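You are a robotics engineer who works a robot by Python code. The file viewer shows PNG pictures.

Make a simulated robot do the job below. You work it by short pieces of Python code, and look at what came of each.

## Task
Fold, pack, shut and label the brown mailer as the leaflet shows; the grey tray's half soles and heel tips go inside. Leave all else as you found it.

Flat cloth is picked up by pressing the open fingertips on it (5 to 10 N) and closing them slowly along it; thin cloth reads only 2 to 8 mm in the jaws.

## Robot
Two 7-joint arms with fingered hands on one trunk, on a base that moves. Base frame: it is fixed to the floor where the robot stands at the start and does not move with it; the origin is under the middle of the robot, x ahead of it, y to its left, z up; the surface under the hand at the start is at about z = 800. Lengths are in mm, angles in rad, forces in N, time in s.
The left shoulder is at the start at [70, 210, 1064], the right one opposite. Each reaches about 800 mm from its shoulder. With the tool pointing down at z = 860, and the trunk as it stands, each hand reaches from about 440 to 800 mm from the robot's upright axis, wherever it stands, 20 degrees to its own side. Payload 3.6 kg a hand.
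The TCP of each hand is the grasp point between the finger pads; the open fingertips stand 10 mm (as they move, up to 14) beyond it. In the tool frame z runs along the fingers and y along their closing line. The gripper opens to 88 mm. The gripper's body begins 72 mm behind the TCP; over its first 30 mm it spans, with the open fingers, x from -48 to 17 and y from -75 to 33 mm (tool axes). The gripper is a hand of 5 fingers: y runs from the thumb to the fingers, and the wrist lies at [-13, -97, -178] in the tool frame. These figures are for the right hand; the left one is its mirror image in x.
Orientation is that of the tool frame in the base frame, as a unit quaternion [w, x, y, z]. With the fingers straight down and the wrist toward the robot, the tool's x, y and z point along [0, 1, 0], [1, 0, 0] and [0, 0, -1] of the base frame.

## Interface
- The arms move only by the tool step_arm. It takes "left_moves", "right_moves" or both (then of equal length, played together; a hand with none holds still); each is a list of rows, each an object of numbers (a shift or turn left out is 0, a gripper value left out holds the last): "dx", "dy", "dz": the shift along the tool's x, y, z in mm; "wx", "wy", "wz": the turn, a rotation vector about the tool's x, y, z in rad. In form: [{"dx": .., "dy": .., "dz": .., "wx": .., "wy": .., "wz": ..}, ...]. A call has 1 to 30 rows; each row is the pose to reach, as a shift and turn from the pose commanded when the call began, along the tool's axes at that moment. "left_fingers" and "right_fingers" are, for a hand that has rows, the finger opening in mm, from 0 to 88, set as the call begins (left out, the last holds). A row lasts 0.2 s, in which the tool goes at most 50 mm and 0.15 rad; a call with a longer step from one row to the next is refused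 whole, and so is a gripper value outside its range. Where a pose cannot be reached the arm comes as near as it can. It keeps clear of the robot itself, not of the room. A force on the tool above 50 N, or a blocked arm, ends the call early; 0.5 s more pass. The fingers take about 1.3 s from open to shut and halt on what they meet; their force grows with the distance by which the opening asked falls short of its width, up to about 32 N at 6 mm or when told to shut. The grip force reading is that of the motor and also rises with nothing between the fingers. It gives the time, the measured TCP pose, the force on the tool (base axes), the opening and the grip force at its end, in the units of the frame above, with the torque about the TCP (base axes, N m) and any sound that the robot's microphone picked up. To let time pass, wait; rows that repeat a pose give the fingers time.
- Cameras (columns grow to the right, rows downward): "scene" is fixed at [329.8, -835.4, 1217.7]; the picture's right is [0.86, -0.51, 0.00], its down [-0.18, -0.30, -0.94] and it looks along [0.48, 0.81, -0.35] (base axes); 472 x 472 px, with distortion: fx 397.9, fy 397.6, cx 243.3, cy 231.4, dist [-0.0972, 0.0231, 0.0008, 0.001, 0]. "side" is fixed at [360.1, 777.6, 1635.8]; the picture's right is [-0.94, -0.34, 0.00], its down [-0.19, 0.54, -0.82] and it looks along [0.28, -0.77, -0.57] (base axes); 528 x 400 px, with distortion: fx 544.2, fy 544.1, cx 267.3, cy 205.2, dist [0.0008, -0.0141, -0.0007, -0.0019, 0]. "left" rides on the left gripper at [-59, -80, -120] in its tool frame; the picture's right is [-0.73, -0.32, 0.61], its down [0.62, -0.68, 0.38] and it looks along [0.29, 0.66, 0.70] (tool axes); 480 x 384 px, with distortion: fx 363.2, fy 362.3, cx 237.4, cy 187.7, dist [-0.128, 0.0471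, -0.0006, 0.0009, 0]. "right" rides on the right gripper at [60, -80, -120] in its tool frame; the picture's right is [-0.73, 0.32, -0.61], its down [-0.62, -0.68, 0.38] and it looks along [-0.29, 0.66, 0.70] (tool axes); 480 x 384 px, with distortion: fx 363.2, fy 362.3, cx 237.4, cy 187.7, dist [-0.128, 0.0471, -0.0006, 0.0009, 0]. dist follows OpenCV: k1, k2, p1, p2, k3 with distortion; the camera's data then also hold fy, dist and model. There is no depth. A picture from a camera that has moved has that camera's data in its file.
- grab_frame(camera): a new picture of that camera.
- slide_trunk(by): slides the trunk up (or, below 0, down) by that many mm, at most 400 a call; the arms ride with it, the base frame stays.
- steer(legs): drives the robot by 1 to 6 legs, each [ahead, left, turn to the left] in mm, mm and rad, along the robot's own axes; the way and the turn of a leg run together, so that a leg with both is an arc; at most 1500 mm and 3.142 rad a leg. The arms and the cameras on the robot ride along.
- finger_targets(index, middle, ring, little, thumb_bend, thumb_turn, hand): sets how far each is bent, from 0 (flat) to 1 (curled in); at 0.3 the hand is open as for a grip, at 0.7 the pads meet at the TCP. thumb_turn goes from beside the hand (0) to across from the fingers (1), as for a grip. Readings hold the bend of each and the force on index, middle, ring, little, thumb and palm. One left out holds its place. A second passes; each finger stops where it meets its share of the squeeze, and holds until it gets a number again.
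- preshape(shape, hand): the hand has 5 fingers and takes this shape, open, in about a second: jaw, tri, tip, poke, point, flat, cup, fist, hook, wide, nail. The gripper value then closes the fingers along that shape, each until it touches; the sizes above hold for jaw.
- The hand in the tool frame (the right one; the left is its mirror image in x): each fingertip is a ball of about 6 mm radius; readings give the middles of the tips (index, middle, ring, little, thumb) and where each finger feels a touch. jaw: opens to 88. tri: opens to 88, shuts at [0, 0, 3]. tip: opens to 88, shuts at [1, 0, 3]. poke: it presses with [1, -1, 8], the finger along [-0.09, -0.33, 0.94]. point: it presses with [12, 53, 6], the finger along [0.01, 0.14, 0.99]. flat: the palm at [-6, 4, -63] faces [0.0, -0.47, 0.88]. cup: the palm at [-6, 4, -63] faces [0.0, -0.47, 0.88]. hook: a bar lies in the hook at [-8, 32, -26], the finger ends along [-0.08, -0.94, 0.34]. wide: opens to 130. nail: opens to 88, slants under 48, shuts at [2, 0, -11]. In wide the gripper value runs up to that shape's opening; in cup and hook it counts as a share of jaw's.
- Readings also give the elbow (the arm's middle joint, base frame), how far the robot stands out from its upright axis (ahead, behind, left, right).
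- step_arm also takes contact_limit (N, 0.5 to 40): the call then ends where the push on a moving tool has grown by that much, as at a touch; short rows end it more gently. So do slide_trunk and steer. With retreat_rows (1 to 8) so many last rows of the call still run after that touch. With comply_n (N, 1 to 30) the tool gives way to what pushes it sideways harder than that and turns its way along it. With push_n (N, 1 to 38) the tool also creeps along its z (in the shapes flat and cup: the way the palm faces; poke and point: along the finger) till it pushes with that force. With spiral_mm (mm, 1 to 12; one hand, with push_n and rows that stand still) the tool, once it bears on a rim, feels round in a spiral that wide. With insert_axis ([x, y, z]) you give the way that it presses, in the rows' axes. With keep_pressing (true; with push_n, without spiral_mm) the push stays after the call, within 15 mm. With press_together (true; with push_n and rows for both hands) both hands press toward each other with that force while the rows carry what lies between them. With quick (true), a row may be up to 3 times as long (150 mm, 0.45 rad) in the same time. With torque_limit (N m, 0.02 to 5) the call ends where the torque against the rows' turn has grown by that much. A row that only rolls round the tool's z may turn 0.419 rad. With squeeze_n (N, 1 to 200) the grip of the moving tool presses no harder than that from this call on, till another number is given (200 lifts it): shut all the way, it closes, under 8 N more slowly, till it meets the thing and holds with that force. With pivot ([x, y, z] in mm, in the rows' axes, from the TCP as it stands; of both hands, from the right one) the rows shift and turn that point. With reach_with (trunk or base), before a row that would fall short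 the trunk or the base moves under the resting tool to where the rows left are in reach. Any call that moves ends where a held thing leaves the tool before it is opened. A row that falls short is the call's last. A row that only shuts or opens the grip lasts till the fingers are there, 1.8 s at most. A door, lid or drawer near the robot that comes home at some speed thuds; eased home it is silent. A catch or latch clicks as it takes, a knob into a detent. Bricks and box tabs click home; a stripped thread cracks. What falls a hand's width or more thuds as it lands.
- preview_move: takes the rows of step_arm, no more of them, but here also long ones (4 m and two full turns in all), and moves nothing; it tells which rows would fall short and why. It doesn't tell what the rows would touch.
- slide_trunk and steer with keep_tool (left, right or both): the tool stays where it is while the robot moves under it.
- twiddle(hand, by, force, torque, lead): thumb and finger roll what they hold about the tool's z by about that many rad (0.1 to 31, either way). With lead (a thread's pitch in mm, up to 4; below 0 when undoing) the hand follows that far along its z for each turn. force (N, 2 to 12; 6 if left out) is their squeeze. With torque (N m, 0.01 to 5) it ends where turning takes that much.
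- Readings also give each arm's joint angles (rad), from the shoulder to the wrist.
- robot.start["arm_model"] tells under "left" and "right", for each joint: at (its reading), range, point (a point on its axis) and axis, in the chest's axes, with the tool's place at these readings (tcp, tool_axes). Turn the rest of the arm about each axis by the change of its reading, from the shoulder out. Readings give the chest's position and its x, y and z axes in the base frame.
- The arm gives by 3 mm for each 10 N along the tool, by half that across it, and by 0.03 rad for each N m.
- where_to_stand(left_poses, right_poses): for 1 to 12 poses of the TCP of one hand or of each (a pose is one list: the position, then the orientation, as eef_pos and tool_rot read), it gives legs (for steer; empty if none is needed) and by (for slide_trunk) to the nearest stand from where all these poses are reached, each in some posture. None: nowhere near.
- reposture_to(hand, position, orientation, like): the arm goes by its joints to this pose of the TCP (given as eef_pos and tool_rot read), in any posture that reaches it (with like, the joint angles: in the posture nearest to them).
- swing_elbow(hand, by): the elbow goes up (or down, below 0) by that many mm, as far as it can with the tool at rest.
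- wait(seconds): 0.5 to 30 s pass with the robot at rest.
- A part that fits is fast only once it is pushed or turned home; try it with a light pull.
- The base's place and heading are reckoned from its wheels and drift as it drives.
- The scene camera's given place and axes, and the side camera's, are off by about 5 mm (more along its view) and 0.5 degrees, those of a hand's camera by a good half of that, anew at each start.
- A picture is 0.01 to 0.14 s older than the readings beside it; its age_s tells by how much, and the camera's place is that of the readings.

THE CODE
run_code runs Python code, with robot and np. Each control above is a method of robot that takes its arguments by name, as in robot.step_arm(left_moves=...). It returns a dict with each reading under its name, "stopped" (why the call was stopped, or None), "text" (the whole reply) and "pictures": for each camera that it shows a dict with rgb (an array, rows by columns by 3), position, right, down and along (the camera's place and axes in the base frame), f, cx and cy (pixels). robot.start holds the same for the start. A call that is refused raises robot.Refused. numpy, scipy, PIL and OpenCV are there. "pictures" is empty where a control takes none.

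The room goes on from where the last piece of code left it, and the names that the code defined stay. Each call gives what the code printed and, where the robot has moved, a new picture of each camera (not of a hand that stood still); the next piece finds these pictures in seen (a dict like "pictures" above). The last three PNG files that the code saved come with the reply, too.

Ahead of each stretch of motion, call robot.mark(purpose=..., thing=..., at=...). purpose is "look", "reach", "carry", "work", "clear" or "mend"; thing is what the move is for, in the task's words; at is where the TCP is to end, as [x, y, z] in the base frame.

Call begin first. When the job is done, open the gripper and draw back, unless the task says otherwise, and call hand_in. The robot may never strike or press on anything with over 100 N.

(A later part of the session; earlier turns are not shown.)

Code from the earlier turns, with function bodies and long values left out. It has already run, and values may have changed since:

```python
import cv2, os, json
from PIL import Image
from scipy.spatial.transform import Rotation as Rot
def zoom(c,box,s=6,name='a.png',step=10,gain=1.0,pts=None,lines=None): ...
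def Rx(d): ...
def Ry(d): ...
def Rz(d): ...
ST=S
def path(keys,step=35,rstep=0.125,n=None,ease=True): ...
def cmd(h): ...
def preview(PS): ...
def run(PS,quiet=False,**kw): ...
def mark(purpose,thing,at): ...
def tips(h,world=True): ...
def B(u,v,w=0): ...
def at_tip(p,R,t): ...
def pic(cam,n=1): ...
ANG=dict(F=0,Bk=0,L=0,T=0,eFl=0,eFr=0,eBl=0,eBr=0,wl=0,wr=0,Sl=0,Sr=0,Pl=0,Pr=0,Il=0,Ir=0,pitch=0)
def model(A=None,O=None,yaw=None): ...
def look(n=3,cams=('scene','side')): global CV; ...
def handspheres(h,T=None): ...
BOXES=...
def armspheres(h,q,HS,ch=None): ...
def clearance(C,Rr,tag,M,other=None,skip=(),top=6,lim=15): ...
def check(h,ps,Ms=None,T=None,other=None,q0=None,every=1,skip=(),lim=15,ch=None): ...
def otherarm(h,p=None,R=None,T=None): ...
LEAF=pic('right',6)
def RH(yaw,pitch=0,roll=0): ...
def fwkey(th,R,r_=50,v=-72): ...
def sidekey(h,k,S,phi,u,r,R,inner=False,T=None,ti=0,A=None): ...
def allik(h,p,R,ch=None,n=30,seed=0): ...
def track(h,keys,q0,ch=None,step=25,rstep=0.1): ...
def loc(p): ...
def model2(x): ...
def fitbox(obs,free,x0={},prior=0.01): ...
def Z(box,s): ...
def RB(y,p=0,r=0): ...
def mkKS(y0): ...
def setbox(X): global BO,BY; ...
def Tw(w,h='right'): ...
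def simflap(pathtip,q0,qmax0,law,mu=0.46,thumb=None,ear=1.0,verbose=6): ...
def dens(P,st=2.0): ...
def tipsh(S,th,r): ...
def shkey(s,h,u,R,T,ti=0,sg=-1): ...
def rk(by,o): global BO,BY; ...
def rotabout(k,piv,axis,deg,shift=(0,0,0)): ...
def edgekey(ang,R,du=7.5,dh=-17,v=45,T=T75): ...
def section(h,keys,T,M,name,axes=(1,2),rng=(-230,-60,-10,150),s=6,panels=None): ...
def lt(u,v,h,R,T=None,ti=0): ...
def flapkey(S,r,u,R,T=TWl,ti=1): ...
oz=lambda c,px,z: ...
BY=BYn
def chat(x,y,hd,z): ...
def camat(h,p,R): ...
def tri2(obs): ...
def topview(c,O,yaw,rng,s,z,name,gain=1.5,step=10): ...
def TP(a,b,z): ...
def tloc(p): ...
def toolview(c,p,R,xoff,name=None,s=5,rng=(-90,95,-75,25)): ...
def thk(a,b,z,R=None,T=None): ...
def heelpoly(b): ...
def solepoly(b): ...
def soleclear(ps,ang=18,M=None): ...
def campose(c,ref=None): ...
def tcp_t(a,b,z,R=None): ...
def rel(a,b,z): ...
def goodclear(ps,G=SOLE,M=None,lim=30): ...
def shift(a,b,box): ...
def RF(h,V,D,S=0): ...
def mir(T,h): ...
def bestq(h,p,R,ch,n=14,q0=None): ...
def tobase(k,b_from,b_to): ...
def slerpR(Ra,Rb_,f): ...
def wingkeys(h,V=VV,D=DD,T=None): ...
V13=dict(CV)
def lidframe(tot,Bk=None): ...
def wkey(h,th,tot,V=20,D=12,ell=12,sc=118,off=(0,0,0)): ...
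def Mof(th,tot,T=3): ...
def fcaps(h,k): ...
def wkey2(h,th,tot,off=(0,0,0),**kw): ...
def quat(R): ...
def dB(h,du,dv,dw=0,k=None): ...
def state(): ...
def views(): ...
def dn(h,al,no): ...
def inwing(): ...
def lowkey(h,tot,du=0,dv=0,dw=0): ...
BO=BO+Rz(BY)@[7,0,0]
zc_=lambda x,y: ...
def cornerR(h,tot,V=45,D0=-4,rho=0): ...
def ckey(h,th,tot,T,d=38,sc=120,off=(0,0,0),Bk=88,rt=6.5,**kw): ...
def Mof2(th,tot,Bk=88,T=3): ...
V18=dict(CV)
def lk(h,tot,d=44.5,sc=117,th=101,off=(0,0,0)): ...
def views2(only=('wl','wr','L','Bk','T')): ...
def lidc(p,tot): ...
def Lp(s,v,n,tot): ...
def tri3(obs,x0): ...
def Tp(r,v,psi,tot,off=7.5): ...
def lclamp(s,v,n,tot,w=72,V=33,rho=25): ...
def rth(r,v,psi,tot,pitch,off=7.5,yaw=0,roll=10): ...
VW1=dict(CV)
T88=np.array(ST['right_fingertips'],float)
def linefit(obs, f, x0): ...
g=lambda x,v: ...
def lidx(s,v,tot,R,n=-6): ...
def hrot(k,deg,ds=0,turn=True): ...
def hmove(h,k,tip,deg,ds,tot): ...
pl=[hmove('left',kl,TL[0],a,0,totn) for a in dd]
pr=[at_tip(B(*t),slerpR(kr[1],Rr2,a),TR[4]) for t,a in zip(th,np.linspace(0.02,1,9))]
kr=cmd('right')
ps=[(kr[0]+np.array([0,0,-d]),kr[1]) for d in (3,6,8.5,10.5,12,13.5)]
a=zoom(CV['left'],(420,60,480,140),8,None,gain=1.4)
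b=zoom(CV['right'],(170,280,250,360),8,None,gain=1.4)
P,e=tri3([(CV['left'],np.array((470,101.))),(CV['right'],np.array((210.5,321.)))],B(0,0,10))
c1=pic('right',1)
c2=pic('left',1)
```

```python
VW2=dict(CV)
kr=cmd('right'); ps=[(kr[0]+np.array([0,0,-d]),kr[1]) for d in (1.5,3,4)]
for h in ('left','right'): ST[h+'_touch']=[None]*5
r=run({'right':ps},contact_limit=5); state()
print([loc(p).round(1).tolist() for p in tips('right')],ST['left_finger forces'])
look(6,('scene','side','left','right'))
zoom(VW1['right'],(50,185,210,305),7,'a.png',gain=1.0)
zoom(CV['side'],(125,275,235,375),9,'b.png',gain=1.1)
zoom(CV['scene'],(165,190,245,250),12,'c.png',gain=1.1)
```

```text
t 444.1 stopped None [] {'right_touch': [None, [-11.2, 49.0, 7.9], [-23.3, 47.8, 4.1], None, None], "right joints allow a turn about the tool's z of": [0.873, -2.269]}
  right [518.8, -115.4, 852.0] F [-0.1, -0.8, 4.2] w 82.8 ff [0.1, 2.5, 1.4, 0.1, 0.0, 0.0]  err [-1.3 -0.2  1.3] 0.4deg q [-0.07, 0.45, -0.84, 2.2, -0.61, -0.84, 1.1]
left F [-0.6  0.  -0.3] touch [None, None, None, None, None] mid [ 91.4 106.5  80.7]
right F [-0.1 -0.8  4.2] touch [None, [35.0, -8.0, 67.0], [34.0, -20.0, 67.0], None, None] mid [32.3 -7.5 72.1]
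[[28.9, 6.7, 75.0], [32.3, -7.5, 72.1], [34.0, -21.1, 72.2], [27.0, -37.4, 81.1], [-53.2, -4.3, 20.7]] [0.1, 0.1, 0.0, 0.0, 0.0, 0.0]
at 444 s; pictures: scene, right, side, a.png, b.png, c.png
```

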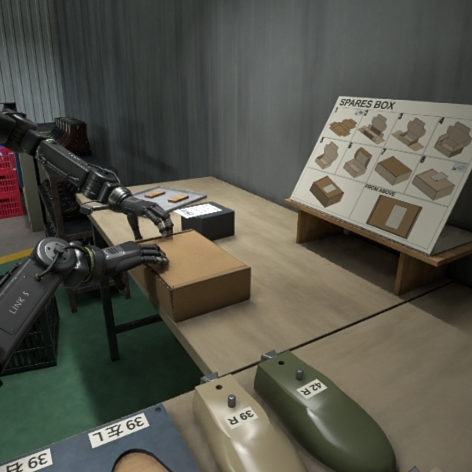

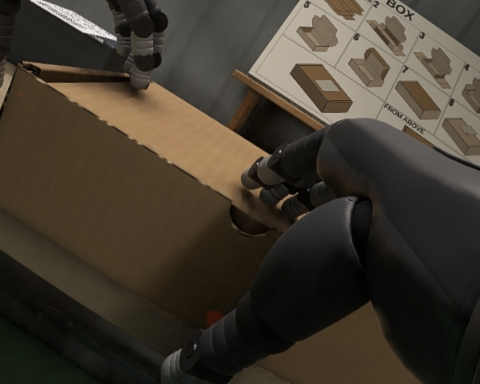

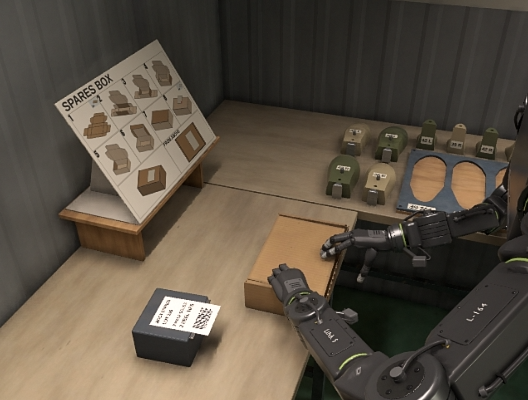

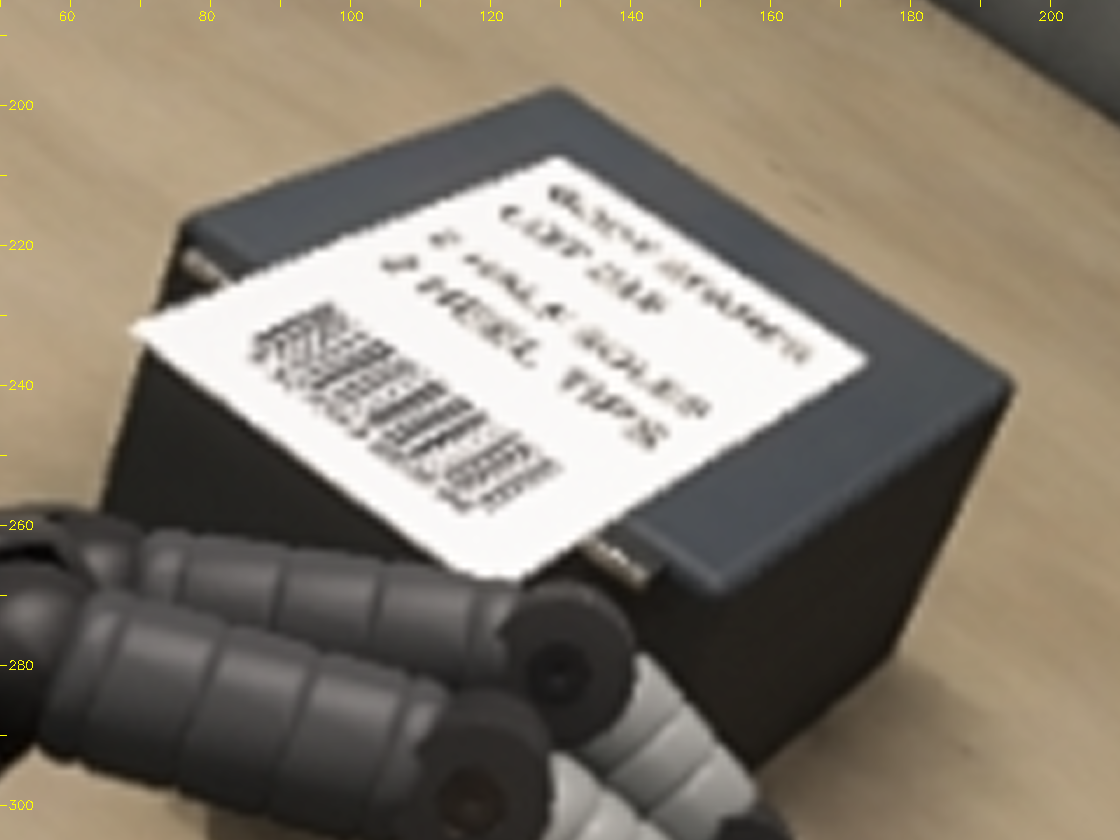

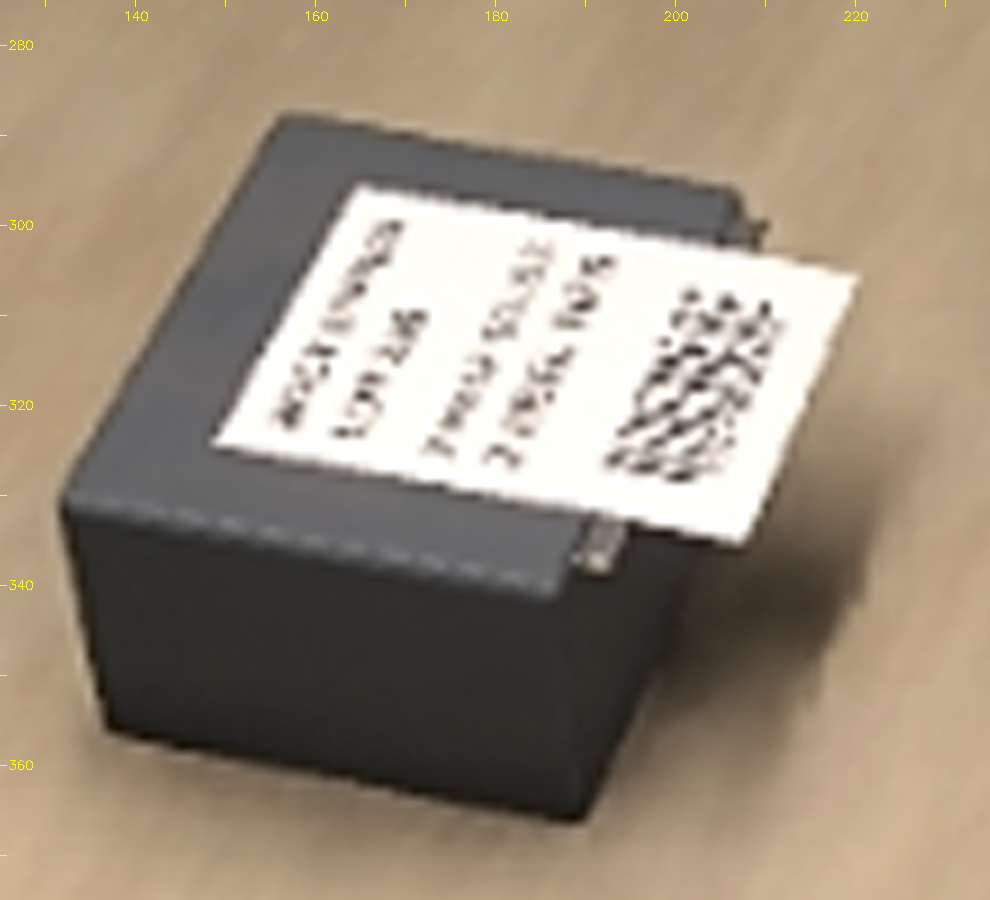

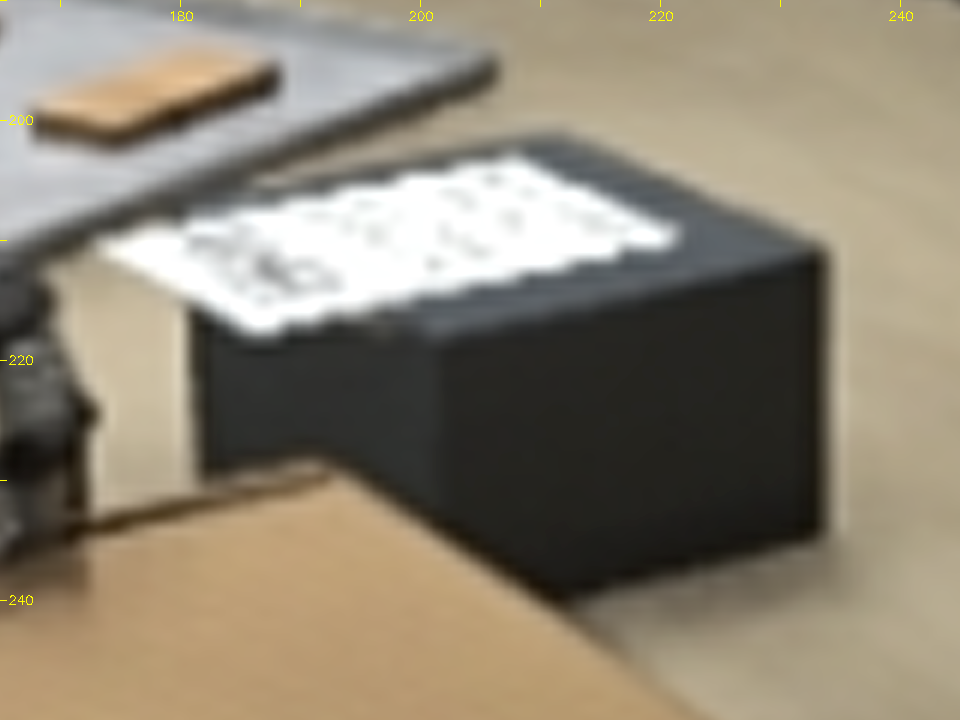

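```python
a=zoom(CV['left'],(400,40,480,160),6,None,gain=1.8); b=zoom(CV['right'],(140,260,280,380),6,None,gain=1.8)
Image.fromarray(np.hstack([a,b])).save('a.png')
zoom(CV['scene'],(100,225,200,335),9,'b.png',gain=1.8)
```

```text
at 444 s; pictures: a.png, b.png
```

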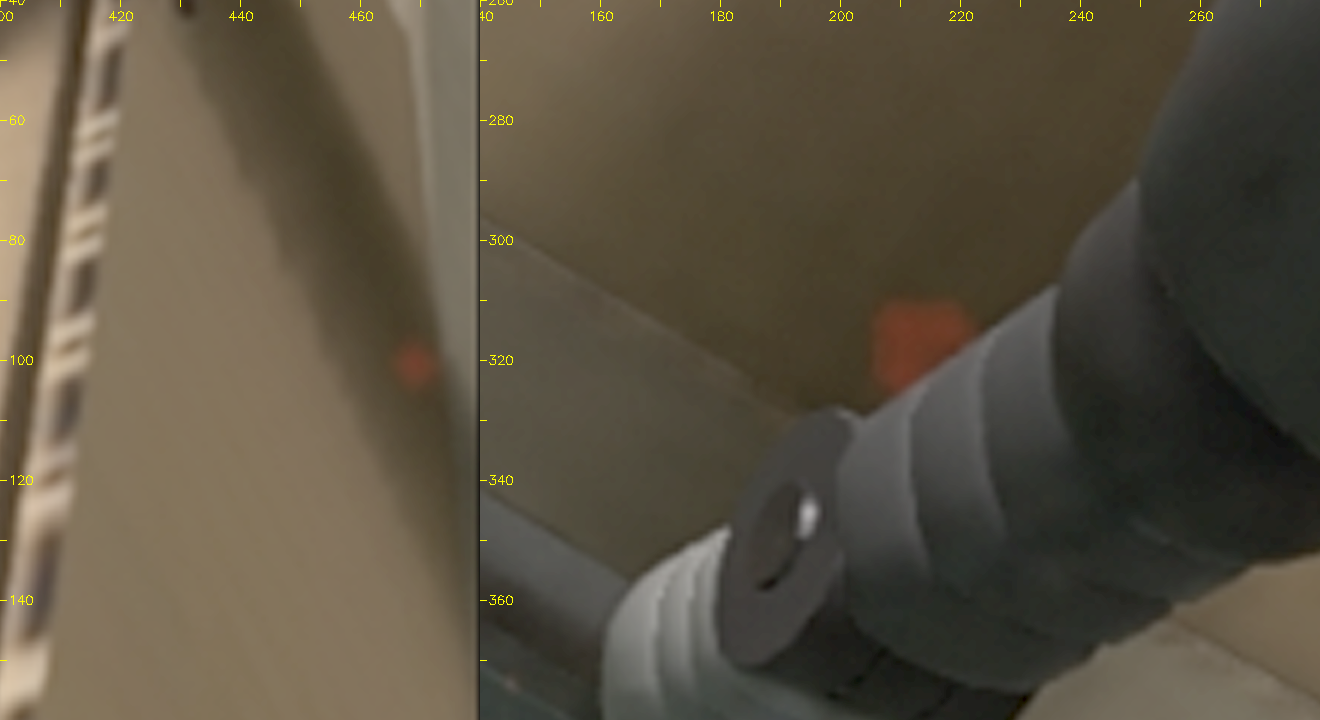

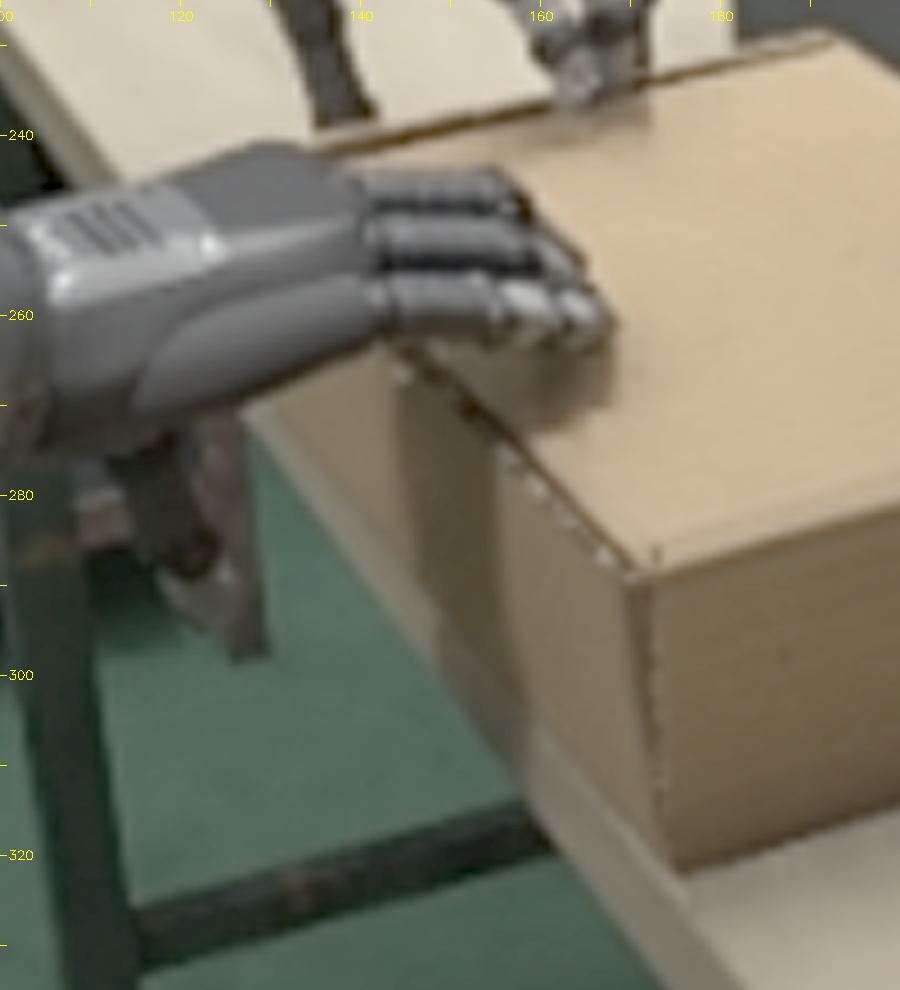

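```python
R1=VW1['right']; Sd=CV['side']; Sc=CV['scene']
pts={'FL':[(R1,(129.3,207)),(Sd,(148.3,324.3)),(Sc,(207.5,202.7))],'FR':[(R1,(173.8,236.3)),(Sd,(164.3,295.3)),(Sc,(222.5,209.7))],'NL':[(R1,(68,232)),(Sd,(207.3,335.7)),(Sc,(173,210.3))],'NR':[(Sd,(220.8,305.8)),(Sc,(186.5,218.2))],
'barL':[(R1,(77,222)),(Sd,(191.5,337))],'barR':[(R1,(142,268)),(Sd,(209.5,301))],'pNL':[(R1,(75.5,217)),(Sd,(186.5,341))],'pNR':[(R1,(152,270)),(Sd,(207,296)),(Sc,(201.5,218))],'pFR':[(R1,(194.5,240)),(Sd,(156.5,287.5)),(Sc,(234,211))]}
LB={}
for k,o in pts.items():
    P,e=tri3([(c,np.array(px,float)) for c,px in o],[760,150,872.]); LB[k]=P; print(k,P.round(1),e.round(1))
print(np.linalg.norm(LB['FL']-LB['NL']),np.linalg.norm(LB['FR']-LB['NR']),np.linalg.norm(LB['FL']-LB['FR']),np.linalg.norm(LB['NL']-LB['NR']))
d=(LB['FL']+LB['FR']-LB['NL']-LB['NR']); print(np.degrees(np.arctan2(d[1],d[0])))
print(type(LEAF), list(V18.keys()))
a=zoom(V18['left'],(0,0,480,384),1.6,None,step=20); b=zoom(V18['right'],(0,0,480,384),1.6,None,step=20); Image.fromarray(np.hstack([a,b])).save('a.png')
zoom(V13['left'],(0,0,480,384),2,'b.png',step=20)
```

```text
FL [811.  193.3 875.9] [ 0.4 -0.3  0.3  0.5 -0.1  0.3]
FR [819.8 116.7 875.8] [ 0.7 -0.1  0.2  0.8 -0.5 -0.2]
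NL [698.1 179.  874.3] [-0.  -0.1 -0.  -0.1  0.   0.2]
NR [706.  101.1 873.4] [-0. -0. -0.  0.]
barL [722.1 192.3 873.4] [ 0.6 -0.3  0.7  0.8]
barR [733.3  95.2 872.6] [-0.2  0.1 -0.3 -0.4]
pNL [727.7 202.4 872.4] [ 0.3 -0.2  0.4  0.5]
pNR [741.9  86.7 872.9] [ 0.4 -0.   0.1  0.5 -0.4 -0.2]
pFR [847.6  99.4 872.9] [ 0.5  0.   0.   0.6 -0.3 -0.3]
113.80294574346449 114.89222161044366 77.05770966894033 78.3425720361629
7.506797730492781
<class 'dict'> ['scene', 'side', 'left', 'right']
at 444 s; pictures: a.png, b.png
```

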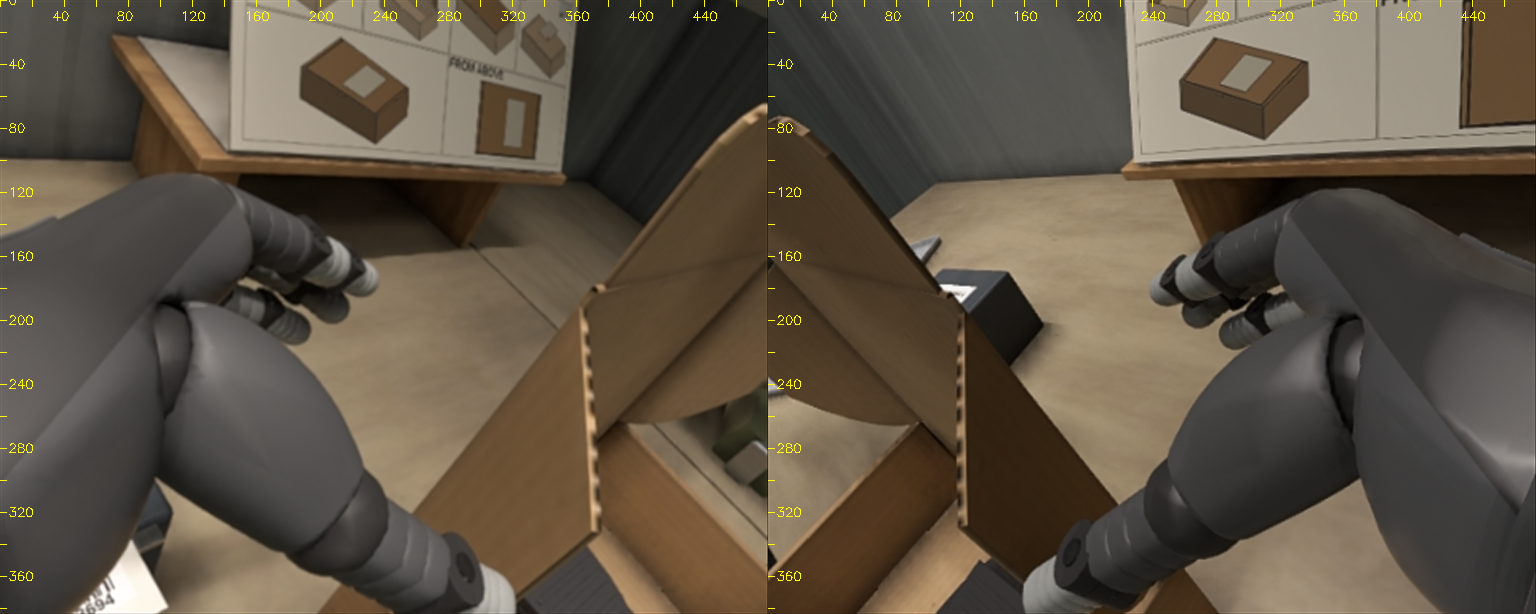

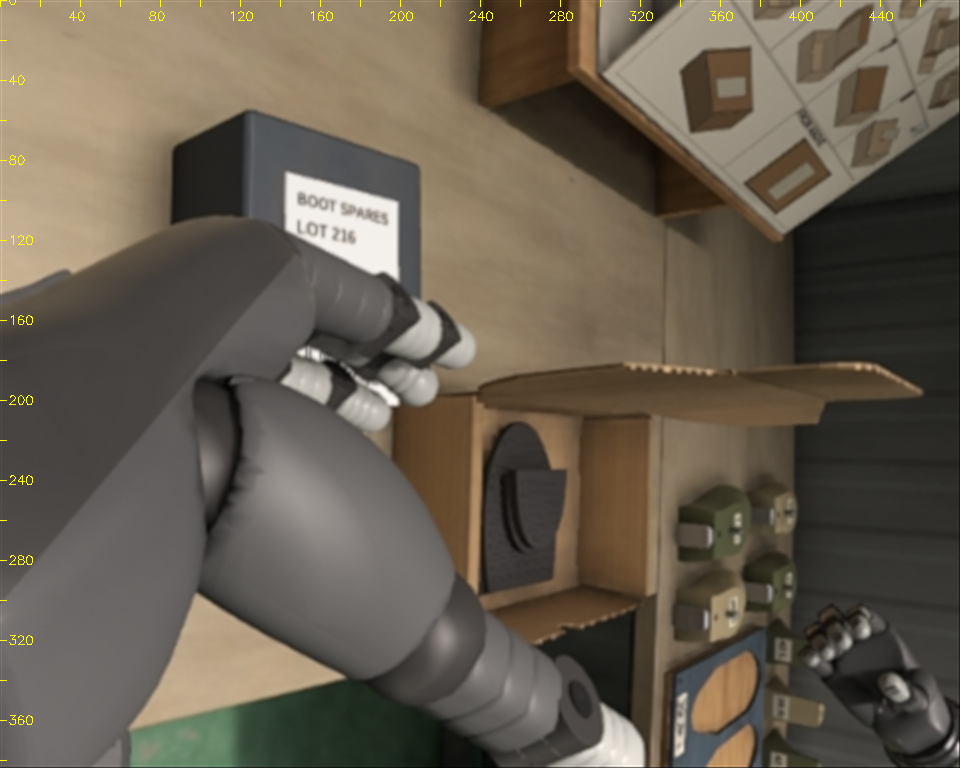

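```python
a=zoom(V18['left'],(285,35,350,110),10,None,step=5); b=zoom(CV['scene'],(360,185,430,245),12,None,step=5)
H=np.zeros((max(a.shape[0],b.shape[0]),a.shape[1]+b.shape[1],3),np.uint8); H[:a.shape[0],:a.shape[1]]=a; H[:b.shape[0],a.shape[1]:]=b
Image.fromarray(H).save('a.png')
a=zoom(CV['left'],(105,55,205,130),8,None,step=5); b=zoom(CV['side'],(170,115,210,170),11,None,step=5)
H=np.zeros((max(a.shape[0],b.shape[0]),a.shape[1]+b.shape[1],3),np.uint8); H[:a.shape[0],:a.shape[1]]=a; H[:b.shape[0],a.shape[1]:]=b
Image.fromarray(H).save('b.png')
a=zoom(CV['right'],(425,70,480,170),7,None,step=10); b=zoom(CV['scene'],(405,155,472,210),12,None,step=5)
H=np.zeros((max(a.shape[0],b.shape[0]),a.shape[1]+b.shape[1],3),np.uint8); H[:a.shape[0],:a.shape[1]]=a; H[:b.shape[0],a.shape[1]:]=b
Image.fromarray(H).save('c.png')
```

```text
at 444 s; pictures: a.png, b.png, c.png
```

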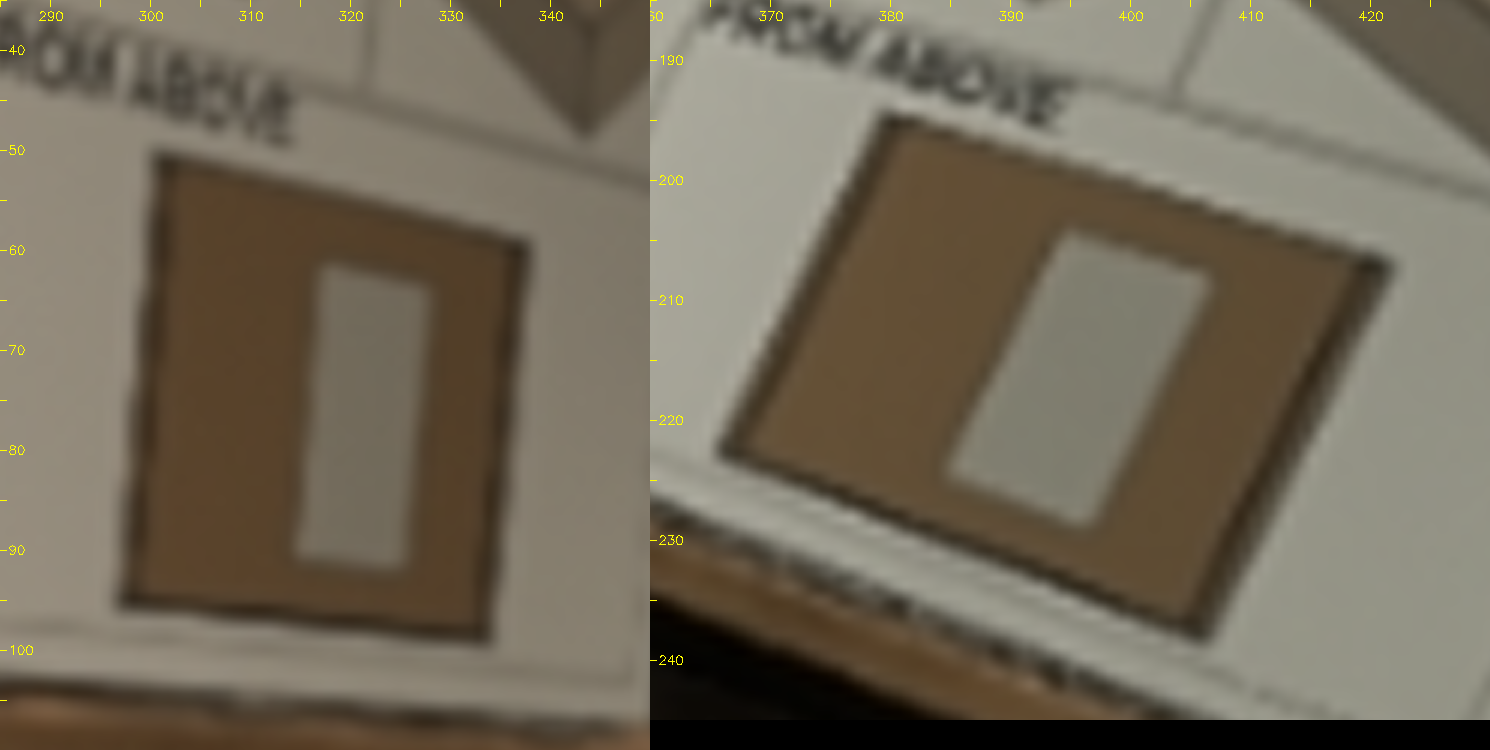

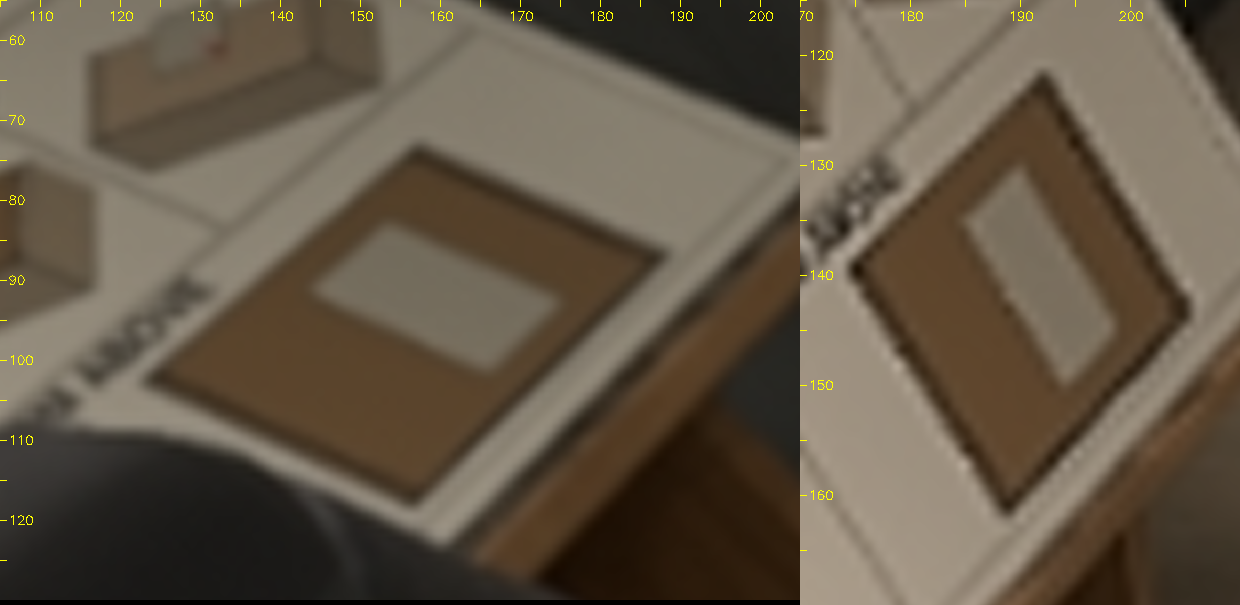

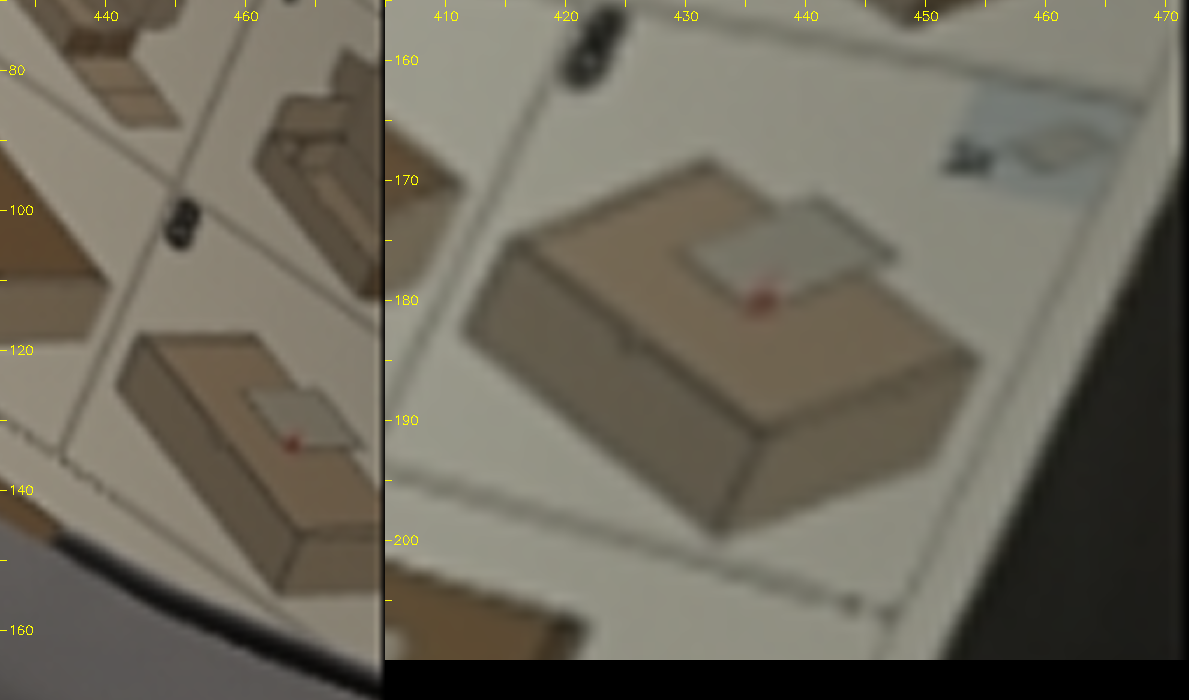

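```python
sets={'V18':([(300,50),(338.2,58.8),(334.2,99.6),(296.3,96.2)],[(316.9,61.2),(328.1,63.7),(325.3,92.2),(314.3,91.1)]),
'scene':([(379,194),(422.3,206.6),(406.8,238.7),(365.3,223)],[(394.6,203.9),(406.9,207.7),(396.6,229.2),(384.5,224.8)]),
'left':([(122.3,102.6),(157.2,72.6),(188.8,86.8),(156.7,118.6)],[(143.3,91.4),(153.3,82.4),(175.4,92.3),(166.0,101.8)]),
'side':([(174,139.3),(192.2,121.3),(205.6,143.2),(188.8,162)],[(184.7,134.6),(190.1,129.7),(198.9,144.8),(194,150.2)])}
for k,(bx,lb) in sets.items():
    Hm=cv2.getPerspectiveTransform(np.float32(bx),np.float32([(166,127),(166,-127),(-2.5,-127),(-2.5,127)]))
    q=cv2.perspectiveTransform(np.float32([lb]),Hm)[0]; print(k,q.round(0).tolist(),'centre',q.mean(0).round(1))
```

```text
V18 [[139.0, 18.0], [138.0, -58.0], [24.0, -57.0], [24.0, 18.0]] centre [ 81.2 -19.9]
scene [[140.0, 16.0], [140.0, -56.0], [23.0, -56.0], [23.0, 17.0]] centre [ 81.6 -19.9]
left [[139.0, 18.0], [140.0, -58.0], [25.0, -59.0], [24.0, 18.0]] centre [ 82.2 -20.2]
side [[139.0, 14.0], [137.0, -61.0], [25.0, -55.0], [25.0, 19.0]] centre [ 81.4 -21. ]
at 444 s; pictures: none, as the robot has not moved
```

```python
LY=7.5; LN=(LB['NL']+LB['NR'])/2; LN[2]=874.3; eL=Rz(LY)@np.array([1.,0,0]); eS=Rz(LY)@np.array([0,1.,0])
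TS=Tw(0,'left'); T30=Tw(30,'left'); print(TS.tolist(),T30.round(1).tolist())
BOXES['printer']=((733,85,801),(850,215,873)); BOXES.pop('label',None)
ANG.update(L=91,T=88,wl=90,wr=90)
def Rlab(yaw,th,rel=0,roll=0):
    # label frame (far, left, up) tilted far end down by th; hand z along label rotated by rel about label normal
    F=Rz(yaw)@Ry(th)@Rx(roll)@Rz(rel); return np.c_[F[:,1],F[:,2],F[:,0]]
BOn=BO+Rz(BY)@np.array([24,0,0]); Mn=model(None,BOn,1.5)
q0l=np.array(ST['left_joint angles'])
for rel in (0,-12,-25):
    R=Rlab(LY+rel,25); kg=at_tip(LN+13*eL,R,[0,0,3]); kpre=(kg[0]-40*eL+np.array([0,0,3]),R)
    Rp=Rlab(1.5,18,rel); far=BOn+Rz(1.5)@np.array([139,-20,71.5]); kp=at_tip(far-101*(Rz(1.5)@Ry(18)@np.array([1.,0,0])),Rp,[0,0,3])
    kup=(kg[0]-30*eL+np.array([0,0,45]),Rlab(LY,15,rel))
    o=track('left',[cmd('left'),(cmd('left')[0]+np.array([0,15,35]),cmd('left')[1]),kpre,kg,kup,(kp[0]+np.array([0,0,25]),Rp),kp],q0l,step=50,rstep=0.2)
    print(rel,[round(float(w),2) for _,w in o],o[2][0].round(2),o[-1][0].round(2))
    for nm,q,T in (('grip',o[2][0],T30),('place',o[-1][0],TS)):
        A=armspheres('left',q,handspheres('left',T)); print('  ',nm,clearance(*A[:3],Mn,lim=22),'elbow',A[5][3].round(),'wrist',A[5][5].round())
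print(ST.get('stands out'),[k for k in ST if not k.startswith(('left','right'))])
```

```text
[[-5.0, 6.0, 3.0], [9.0, 6.0, 3.0], [23.0, 6.0, 0.0], [36.0, 8.0, -10.0], [-0.0, -7.0, 3.0]] [[-5.0, 21.0, 2.9], [9.0, 21.0, 2.9], [23.0, 21.0, -0.2], [36.0, 23.0, -10.0], [-0.0, -21.7, 2.8]]
0 [0.54, 0.5, 0.82, 0.69, 0.42, 0.44] [ 0.1  0.4 -0.4  1.6 -1.6 -0.6  2. ] [ 0.   0.  -0.9  1.6 -1.9 -0.9  1.8]
   grip [(15.0, 'table', 'wrist'), (16.2, 'printer', 'f0_5')] elbow [239. 228. 908.] wrist [510. 128. 863.]
   place [(13.2, 'F', 'f4_2'), (14.6, 'L', 'f4_3'), (15.2, 'T', 'f4_3')] elbow [212. 104. 882.] wrist [ 396. -123.  869.]
-12 [0.54, 0.46, 0.47, 0.41, 0.13, 0.2] [ 0.   0.1  0.1  1.6 -0.7  0.3  0.8] [-0.2 -0.2 -0.5  1.7  0.4  0.4 -0.7]
   grip [(14.4, 'table', 'wrist'), (16.1, 'printer', 'f1_5')] elbow [222. 136. 884.] wrist [512. 170. 863.]
   place [(12.8, 'F', 'f4_2'), (14.2, 'L', 'f4_3'), (15.0, 'T', 'f4_3')] elbow [139.  41. 892.] wrist [401. -86. 867.]
-25 [0.54, 0.56, 0.79, 0.67, 0.31, 0.37] [ 0.1  0.4 -0.1  1.5 -0.3  0.3  0.7] [-0.2 -0.  -0.5  1.7  0.3  0.3 -0.3]
   grip [(11.6, 'table', 'wrist'), (15.5, 'printer', 'f1_5')] elbow [234. 227. 906.] wrist [523. 215. 863.]
   place [(12.4, 'F', 'f4_2'), (13.8, 'L', 'f4_3'), (14.1, 'T', 'f4_2')] elbow [158.  90. 882.] wrist [415. -48. 863.]
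[529.0, 267.0, 536.0, 396.0] ['stopped', 'text', 't', 'trunk travel left (down, up)', 'robot x, y, heading', 'stands out', 'chest position', 'chest axes', 'pictures', 'arm_model', 'taken', 'stopped (left hand)', 'stopped in row 5 (right hand)', 'stopped in row 11 (right hand)', 'stopped in row 4 (right hand)', 'stopped in row 2 (right hand)', 'heard']
at 444 s; pictures: none, as the robot has not moved
```

```python
REL=-20
Rg=Rlab(LY+REL,25); kg=at_tip(LN+13*eL,Rg,[0,0,3]); zh=Rz(LY+REL)@np.array([1.,0,0]); kpre=(kg[0]-48*zh+np.array([0,0,4]),Rg)
kl,kr=cmd('left'),cmd('right'); TL=np.array(ST['left_fingertips'],float)
KL=[(kl[0]+np.array([0,6,22]),slerpR(kl[1],Rg,0.03)),(kl[0]+np.array([12,70,42]),slerpR(kl[1],Rg,0.5)),(kpre[0]-12*zh+np.array([0,0,10]),slerpR(kl[1],Rg,0.95)),kpre]
steps=[(0,5),(3,12),(14,16),(29,16),(39,16),(46,16),(54,16),(61,16),(66,16),(68,16)]
pr=[(kr[0]+Rz(BY)@np.array([a,0,b]),kr[1]) for a,b in steps]
pl=path([kl]+KL,35,0.125,len(pr))
print(max(Rot.from_matrix(a[1]@b[1].T).magnitude() for a,b in zip(pl[1:],pl[:-1])))
ql=check('left',pl,None,TL,other=otherarm('right'),lim=14)
qr=check('right',pr[:5],None,T88,lim=8)
Rp=Rlab(1.5,18,REL); far=BOn+Rz(1.5)@np.array([139,-20,71.5]); kp=at_tip(far-101*(Rz(1.5)@Ry(18)@np.array([1.,0,0])),Rp,[0,0,3]); kup=(kg[0]-30*eL+np.array([0,0,45]),Rlab(LY,15,REL))
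preview({'left':pl,'right':pr})
away=(kr[0]+np.array([120,-120,120]),RH(70,-20,0))
preview({'left':pl+[kg,kup,(kp[0]+np.array([0,0,25]),Rp),kp],'right':pr+[(pr[-1][0]+np.array([-10,-20,70]),kr[1]),away,away,away]})
```

```text
0.11395589247520871
0 [593.  21. 881.] ik 0/0 m0.56 j4 []
1 [594.  34. 895.] ik 0/0 m0.51 j4 []
2 [596.  50. 901.] ik 0/0 m0.48 j4 []
3 [600.  67. 906.] ik 0/0 m0.47 j4 []
4 [604.  85. 907.] ik 0/0 m0.48 j4 []
5 [611. 105. 906.] ik 0/0 m0.51 j4 []
6 [623. 128. 903.] ik 0/0 m0.57 j4 []
7 [637. 147. 897.] ik 0/0 m0.66 j4 []
8 [654. 155. 890.] ik 0/0 m0.75 j4 []
9 [665. 153. 880.] ik 0/0 m0.66 j2 []
0 [ 520. -115.  856.] ik 0/0 m0.31 j4 [(-1.5, 'L', 'f1_5')]
1 [ 523. -115.  863.] ik 0/0 m0.30 j4 [(5.4, 'L', 'f1_5')]
2 [ 534. -115.  867.] ik 0/0 m0.31 j4 []
3 [ 549. -114.  867.] ik 0/0 m0.35 j4 []
4 [ 559. -114.  867.] ik 0/0 m0.37 j4 [(4.4, 'F', 'f4_5')]
10 rows; every row is in reach
left fingertips at the last pose, as now bent (base frame): [[681.0, 146.0, 913.0], [683.0, 159.0, 914.0], [683.0, 174.0, 912.0], [674.0, 187.0, 913.0], [643.0, 162.0, 833.0]]
right fingertips at the last pose, as now bent (base frame): [[628.0, -103.0, 893.0], [633.0, -116.0, 890.0], [635.0, -130.0, 889.0], [628.0, -147.0, 899.0], [546.0, -117.0, 839.0]]
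14 rows; every row is in reach
left fingertips at the last pose, as now bent (base frame): [[608.0, -134.0, 941.0], [611.0, -120.0, 941.0], [613.0, -106.0, 937.0], [605.0, -92.0, 935.0], [579.0, -127.0, 856.0]]
right fingertips at the last pose, as now bent (base frame): [[651.0, -190.0, 986.0], [665.0, -193.0, 985.0], [677.0, -199.0, 988.0], [687.0, -210.0, 1002.0], [624.0, -279.0, 953.0]]
at 444 s; pictures: scene, side
```

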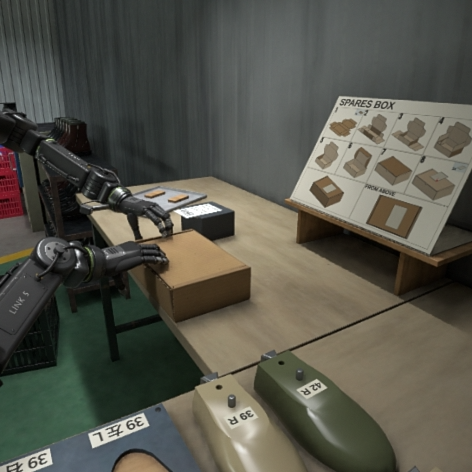

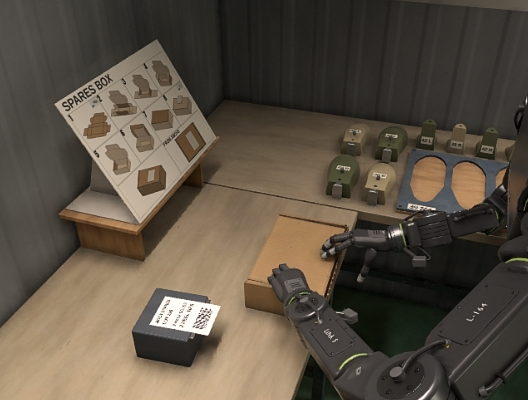

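```python
up=[0.12,0.35,0.62,0.85,1]
kl1=(kl[0]+np.array([0,8,24]),kl[1])
pl=[(kl[0]+(kl1[0]-kl[0])*a,kl[1]) for a in up]+[kl1]*5
mark('mend','brown mailer (push it back from the table edge)',pr[-1][0])
for h in ('left','right'): ST[h+'_touch']=[None]*5
r=run({'left':pl,'right':pr}); state()
look(4,('scene','side','left','right'))
a=zoom(CV['side'],(215,185,375,335),4.6,None,gain=1.3); b=zoom(CV['scene'],(110,200,280,350),4.6,None,gain=1.3)
Image.fromarray(np.hstack([a,b])).save('c.png')
zoom(CV['left'],(0,0,480,384),2,'a.png',step=20,gain=1.4); zoom(CV['right'],(0,0,480,384),2,'b.png',step=20,gain=1.4)
```

```text
t 446.3 stopped None [] {'right_touch': [None, None, None, None, [-1.2, -46.8, 3.4]], "left joints allow a turn about the tool's z of": [4.712, -1.571], "right joints allow a turn about the tool's z of": [0.873, -5.411]}
  left [591.1, 28.9, 889.5] F [0.6, 0.0, -0.1] w 74.4 ff [0.0, 0.0, 0.1, 0.0, 0.0, 0.0]  err [-2.1  2.8  0.2] 0.6deg q [1.18, 1.13, -1.75, 1.98, -0.1, 0.01, 1.28]
  right [586.1, -111.2, 866.2] F [-0.9, -0.3, 0.5] w 87.8 ff [0.0, 0.0, 0.0, 0.1, 1.3, 0.0]  err [-1.9  1.3 -0.5] 0.3deg q [0.13, 0.41, -0.82, 2.08, -0.42, -0.85, 1.04]
left F [ 0.6 -0.  -0.1] touch [None, None, None, None, None] mid [ 92.4 115.1 103.1]
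right F [-0.9 -0.3  0.5] touch [None, None, None, None, [18.0, -4.0, 35.0]] mid [99.8 -6.1 86. ]
at 446 s; pictures: scene, right, left, side, c.png, a.png, b.png
```

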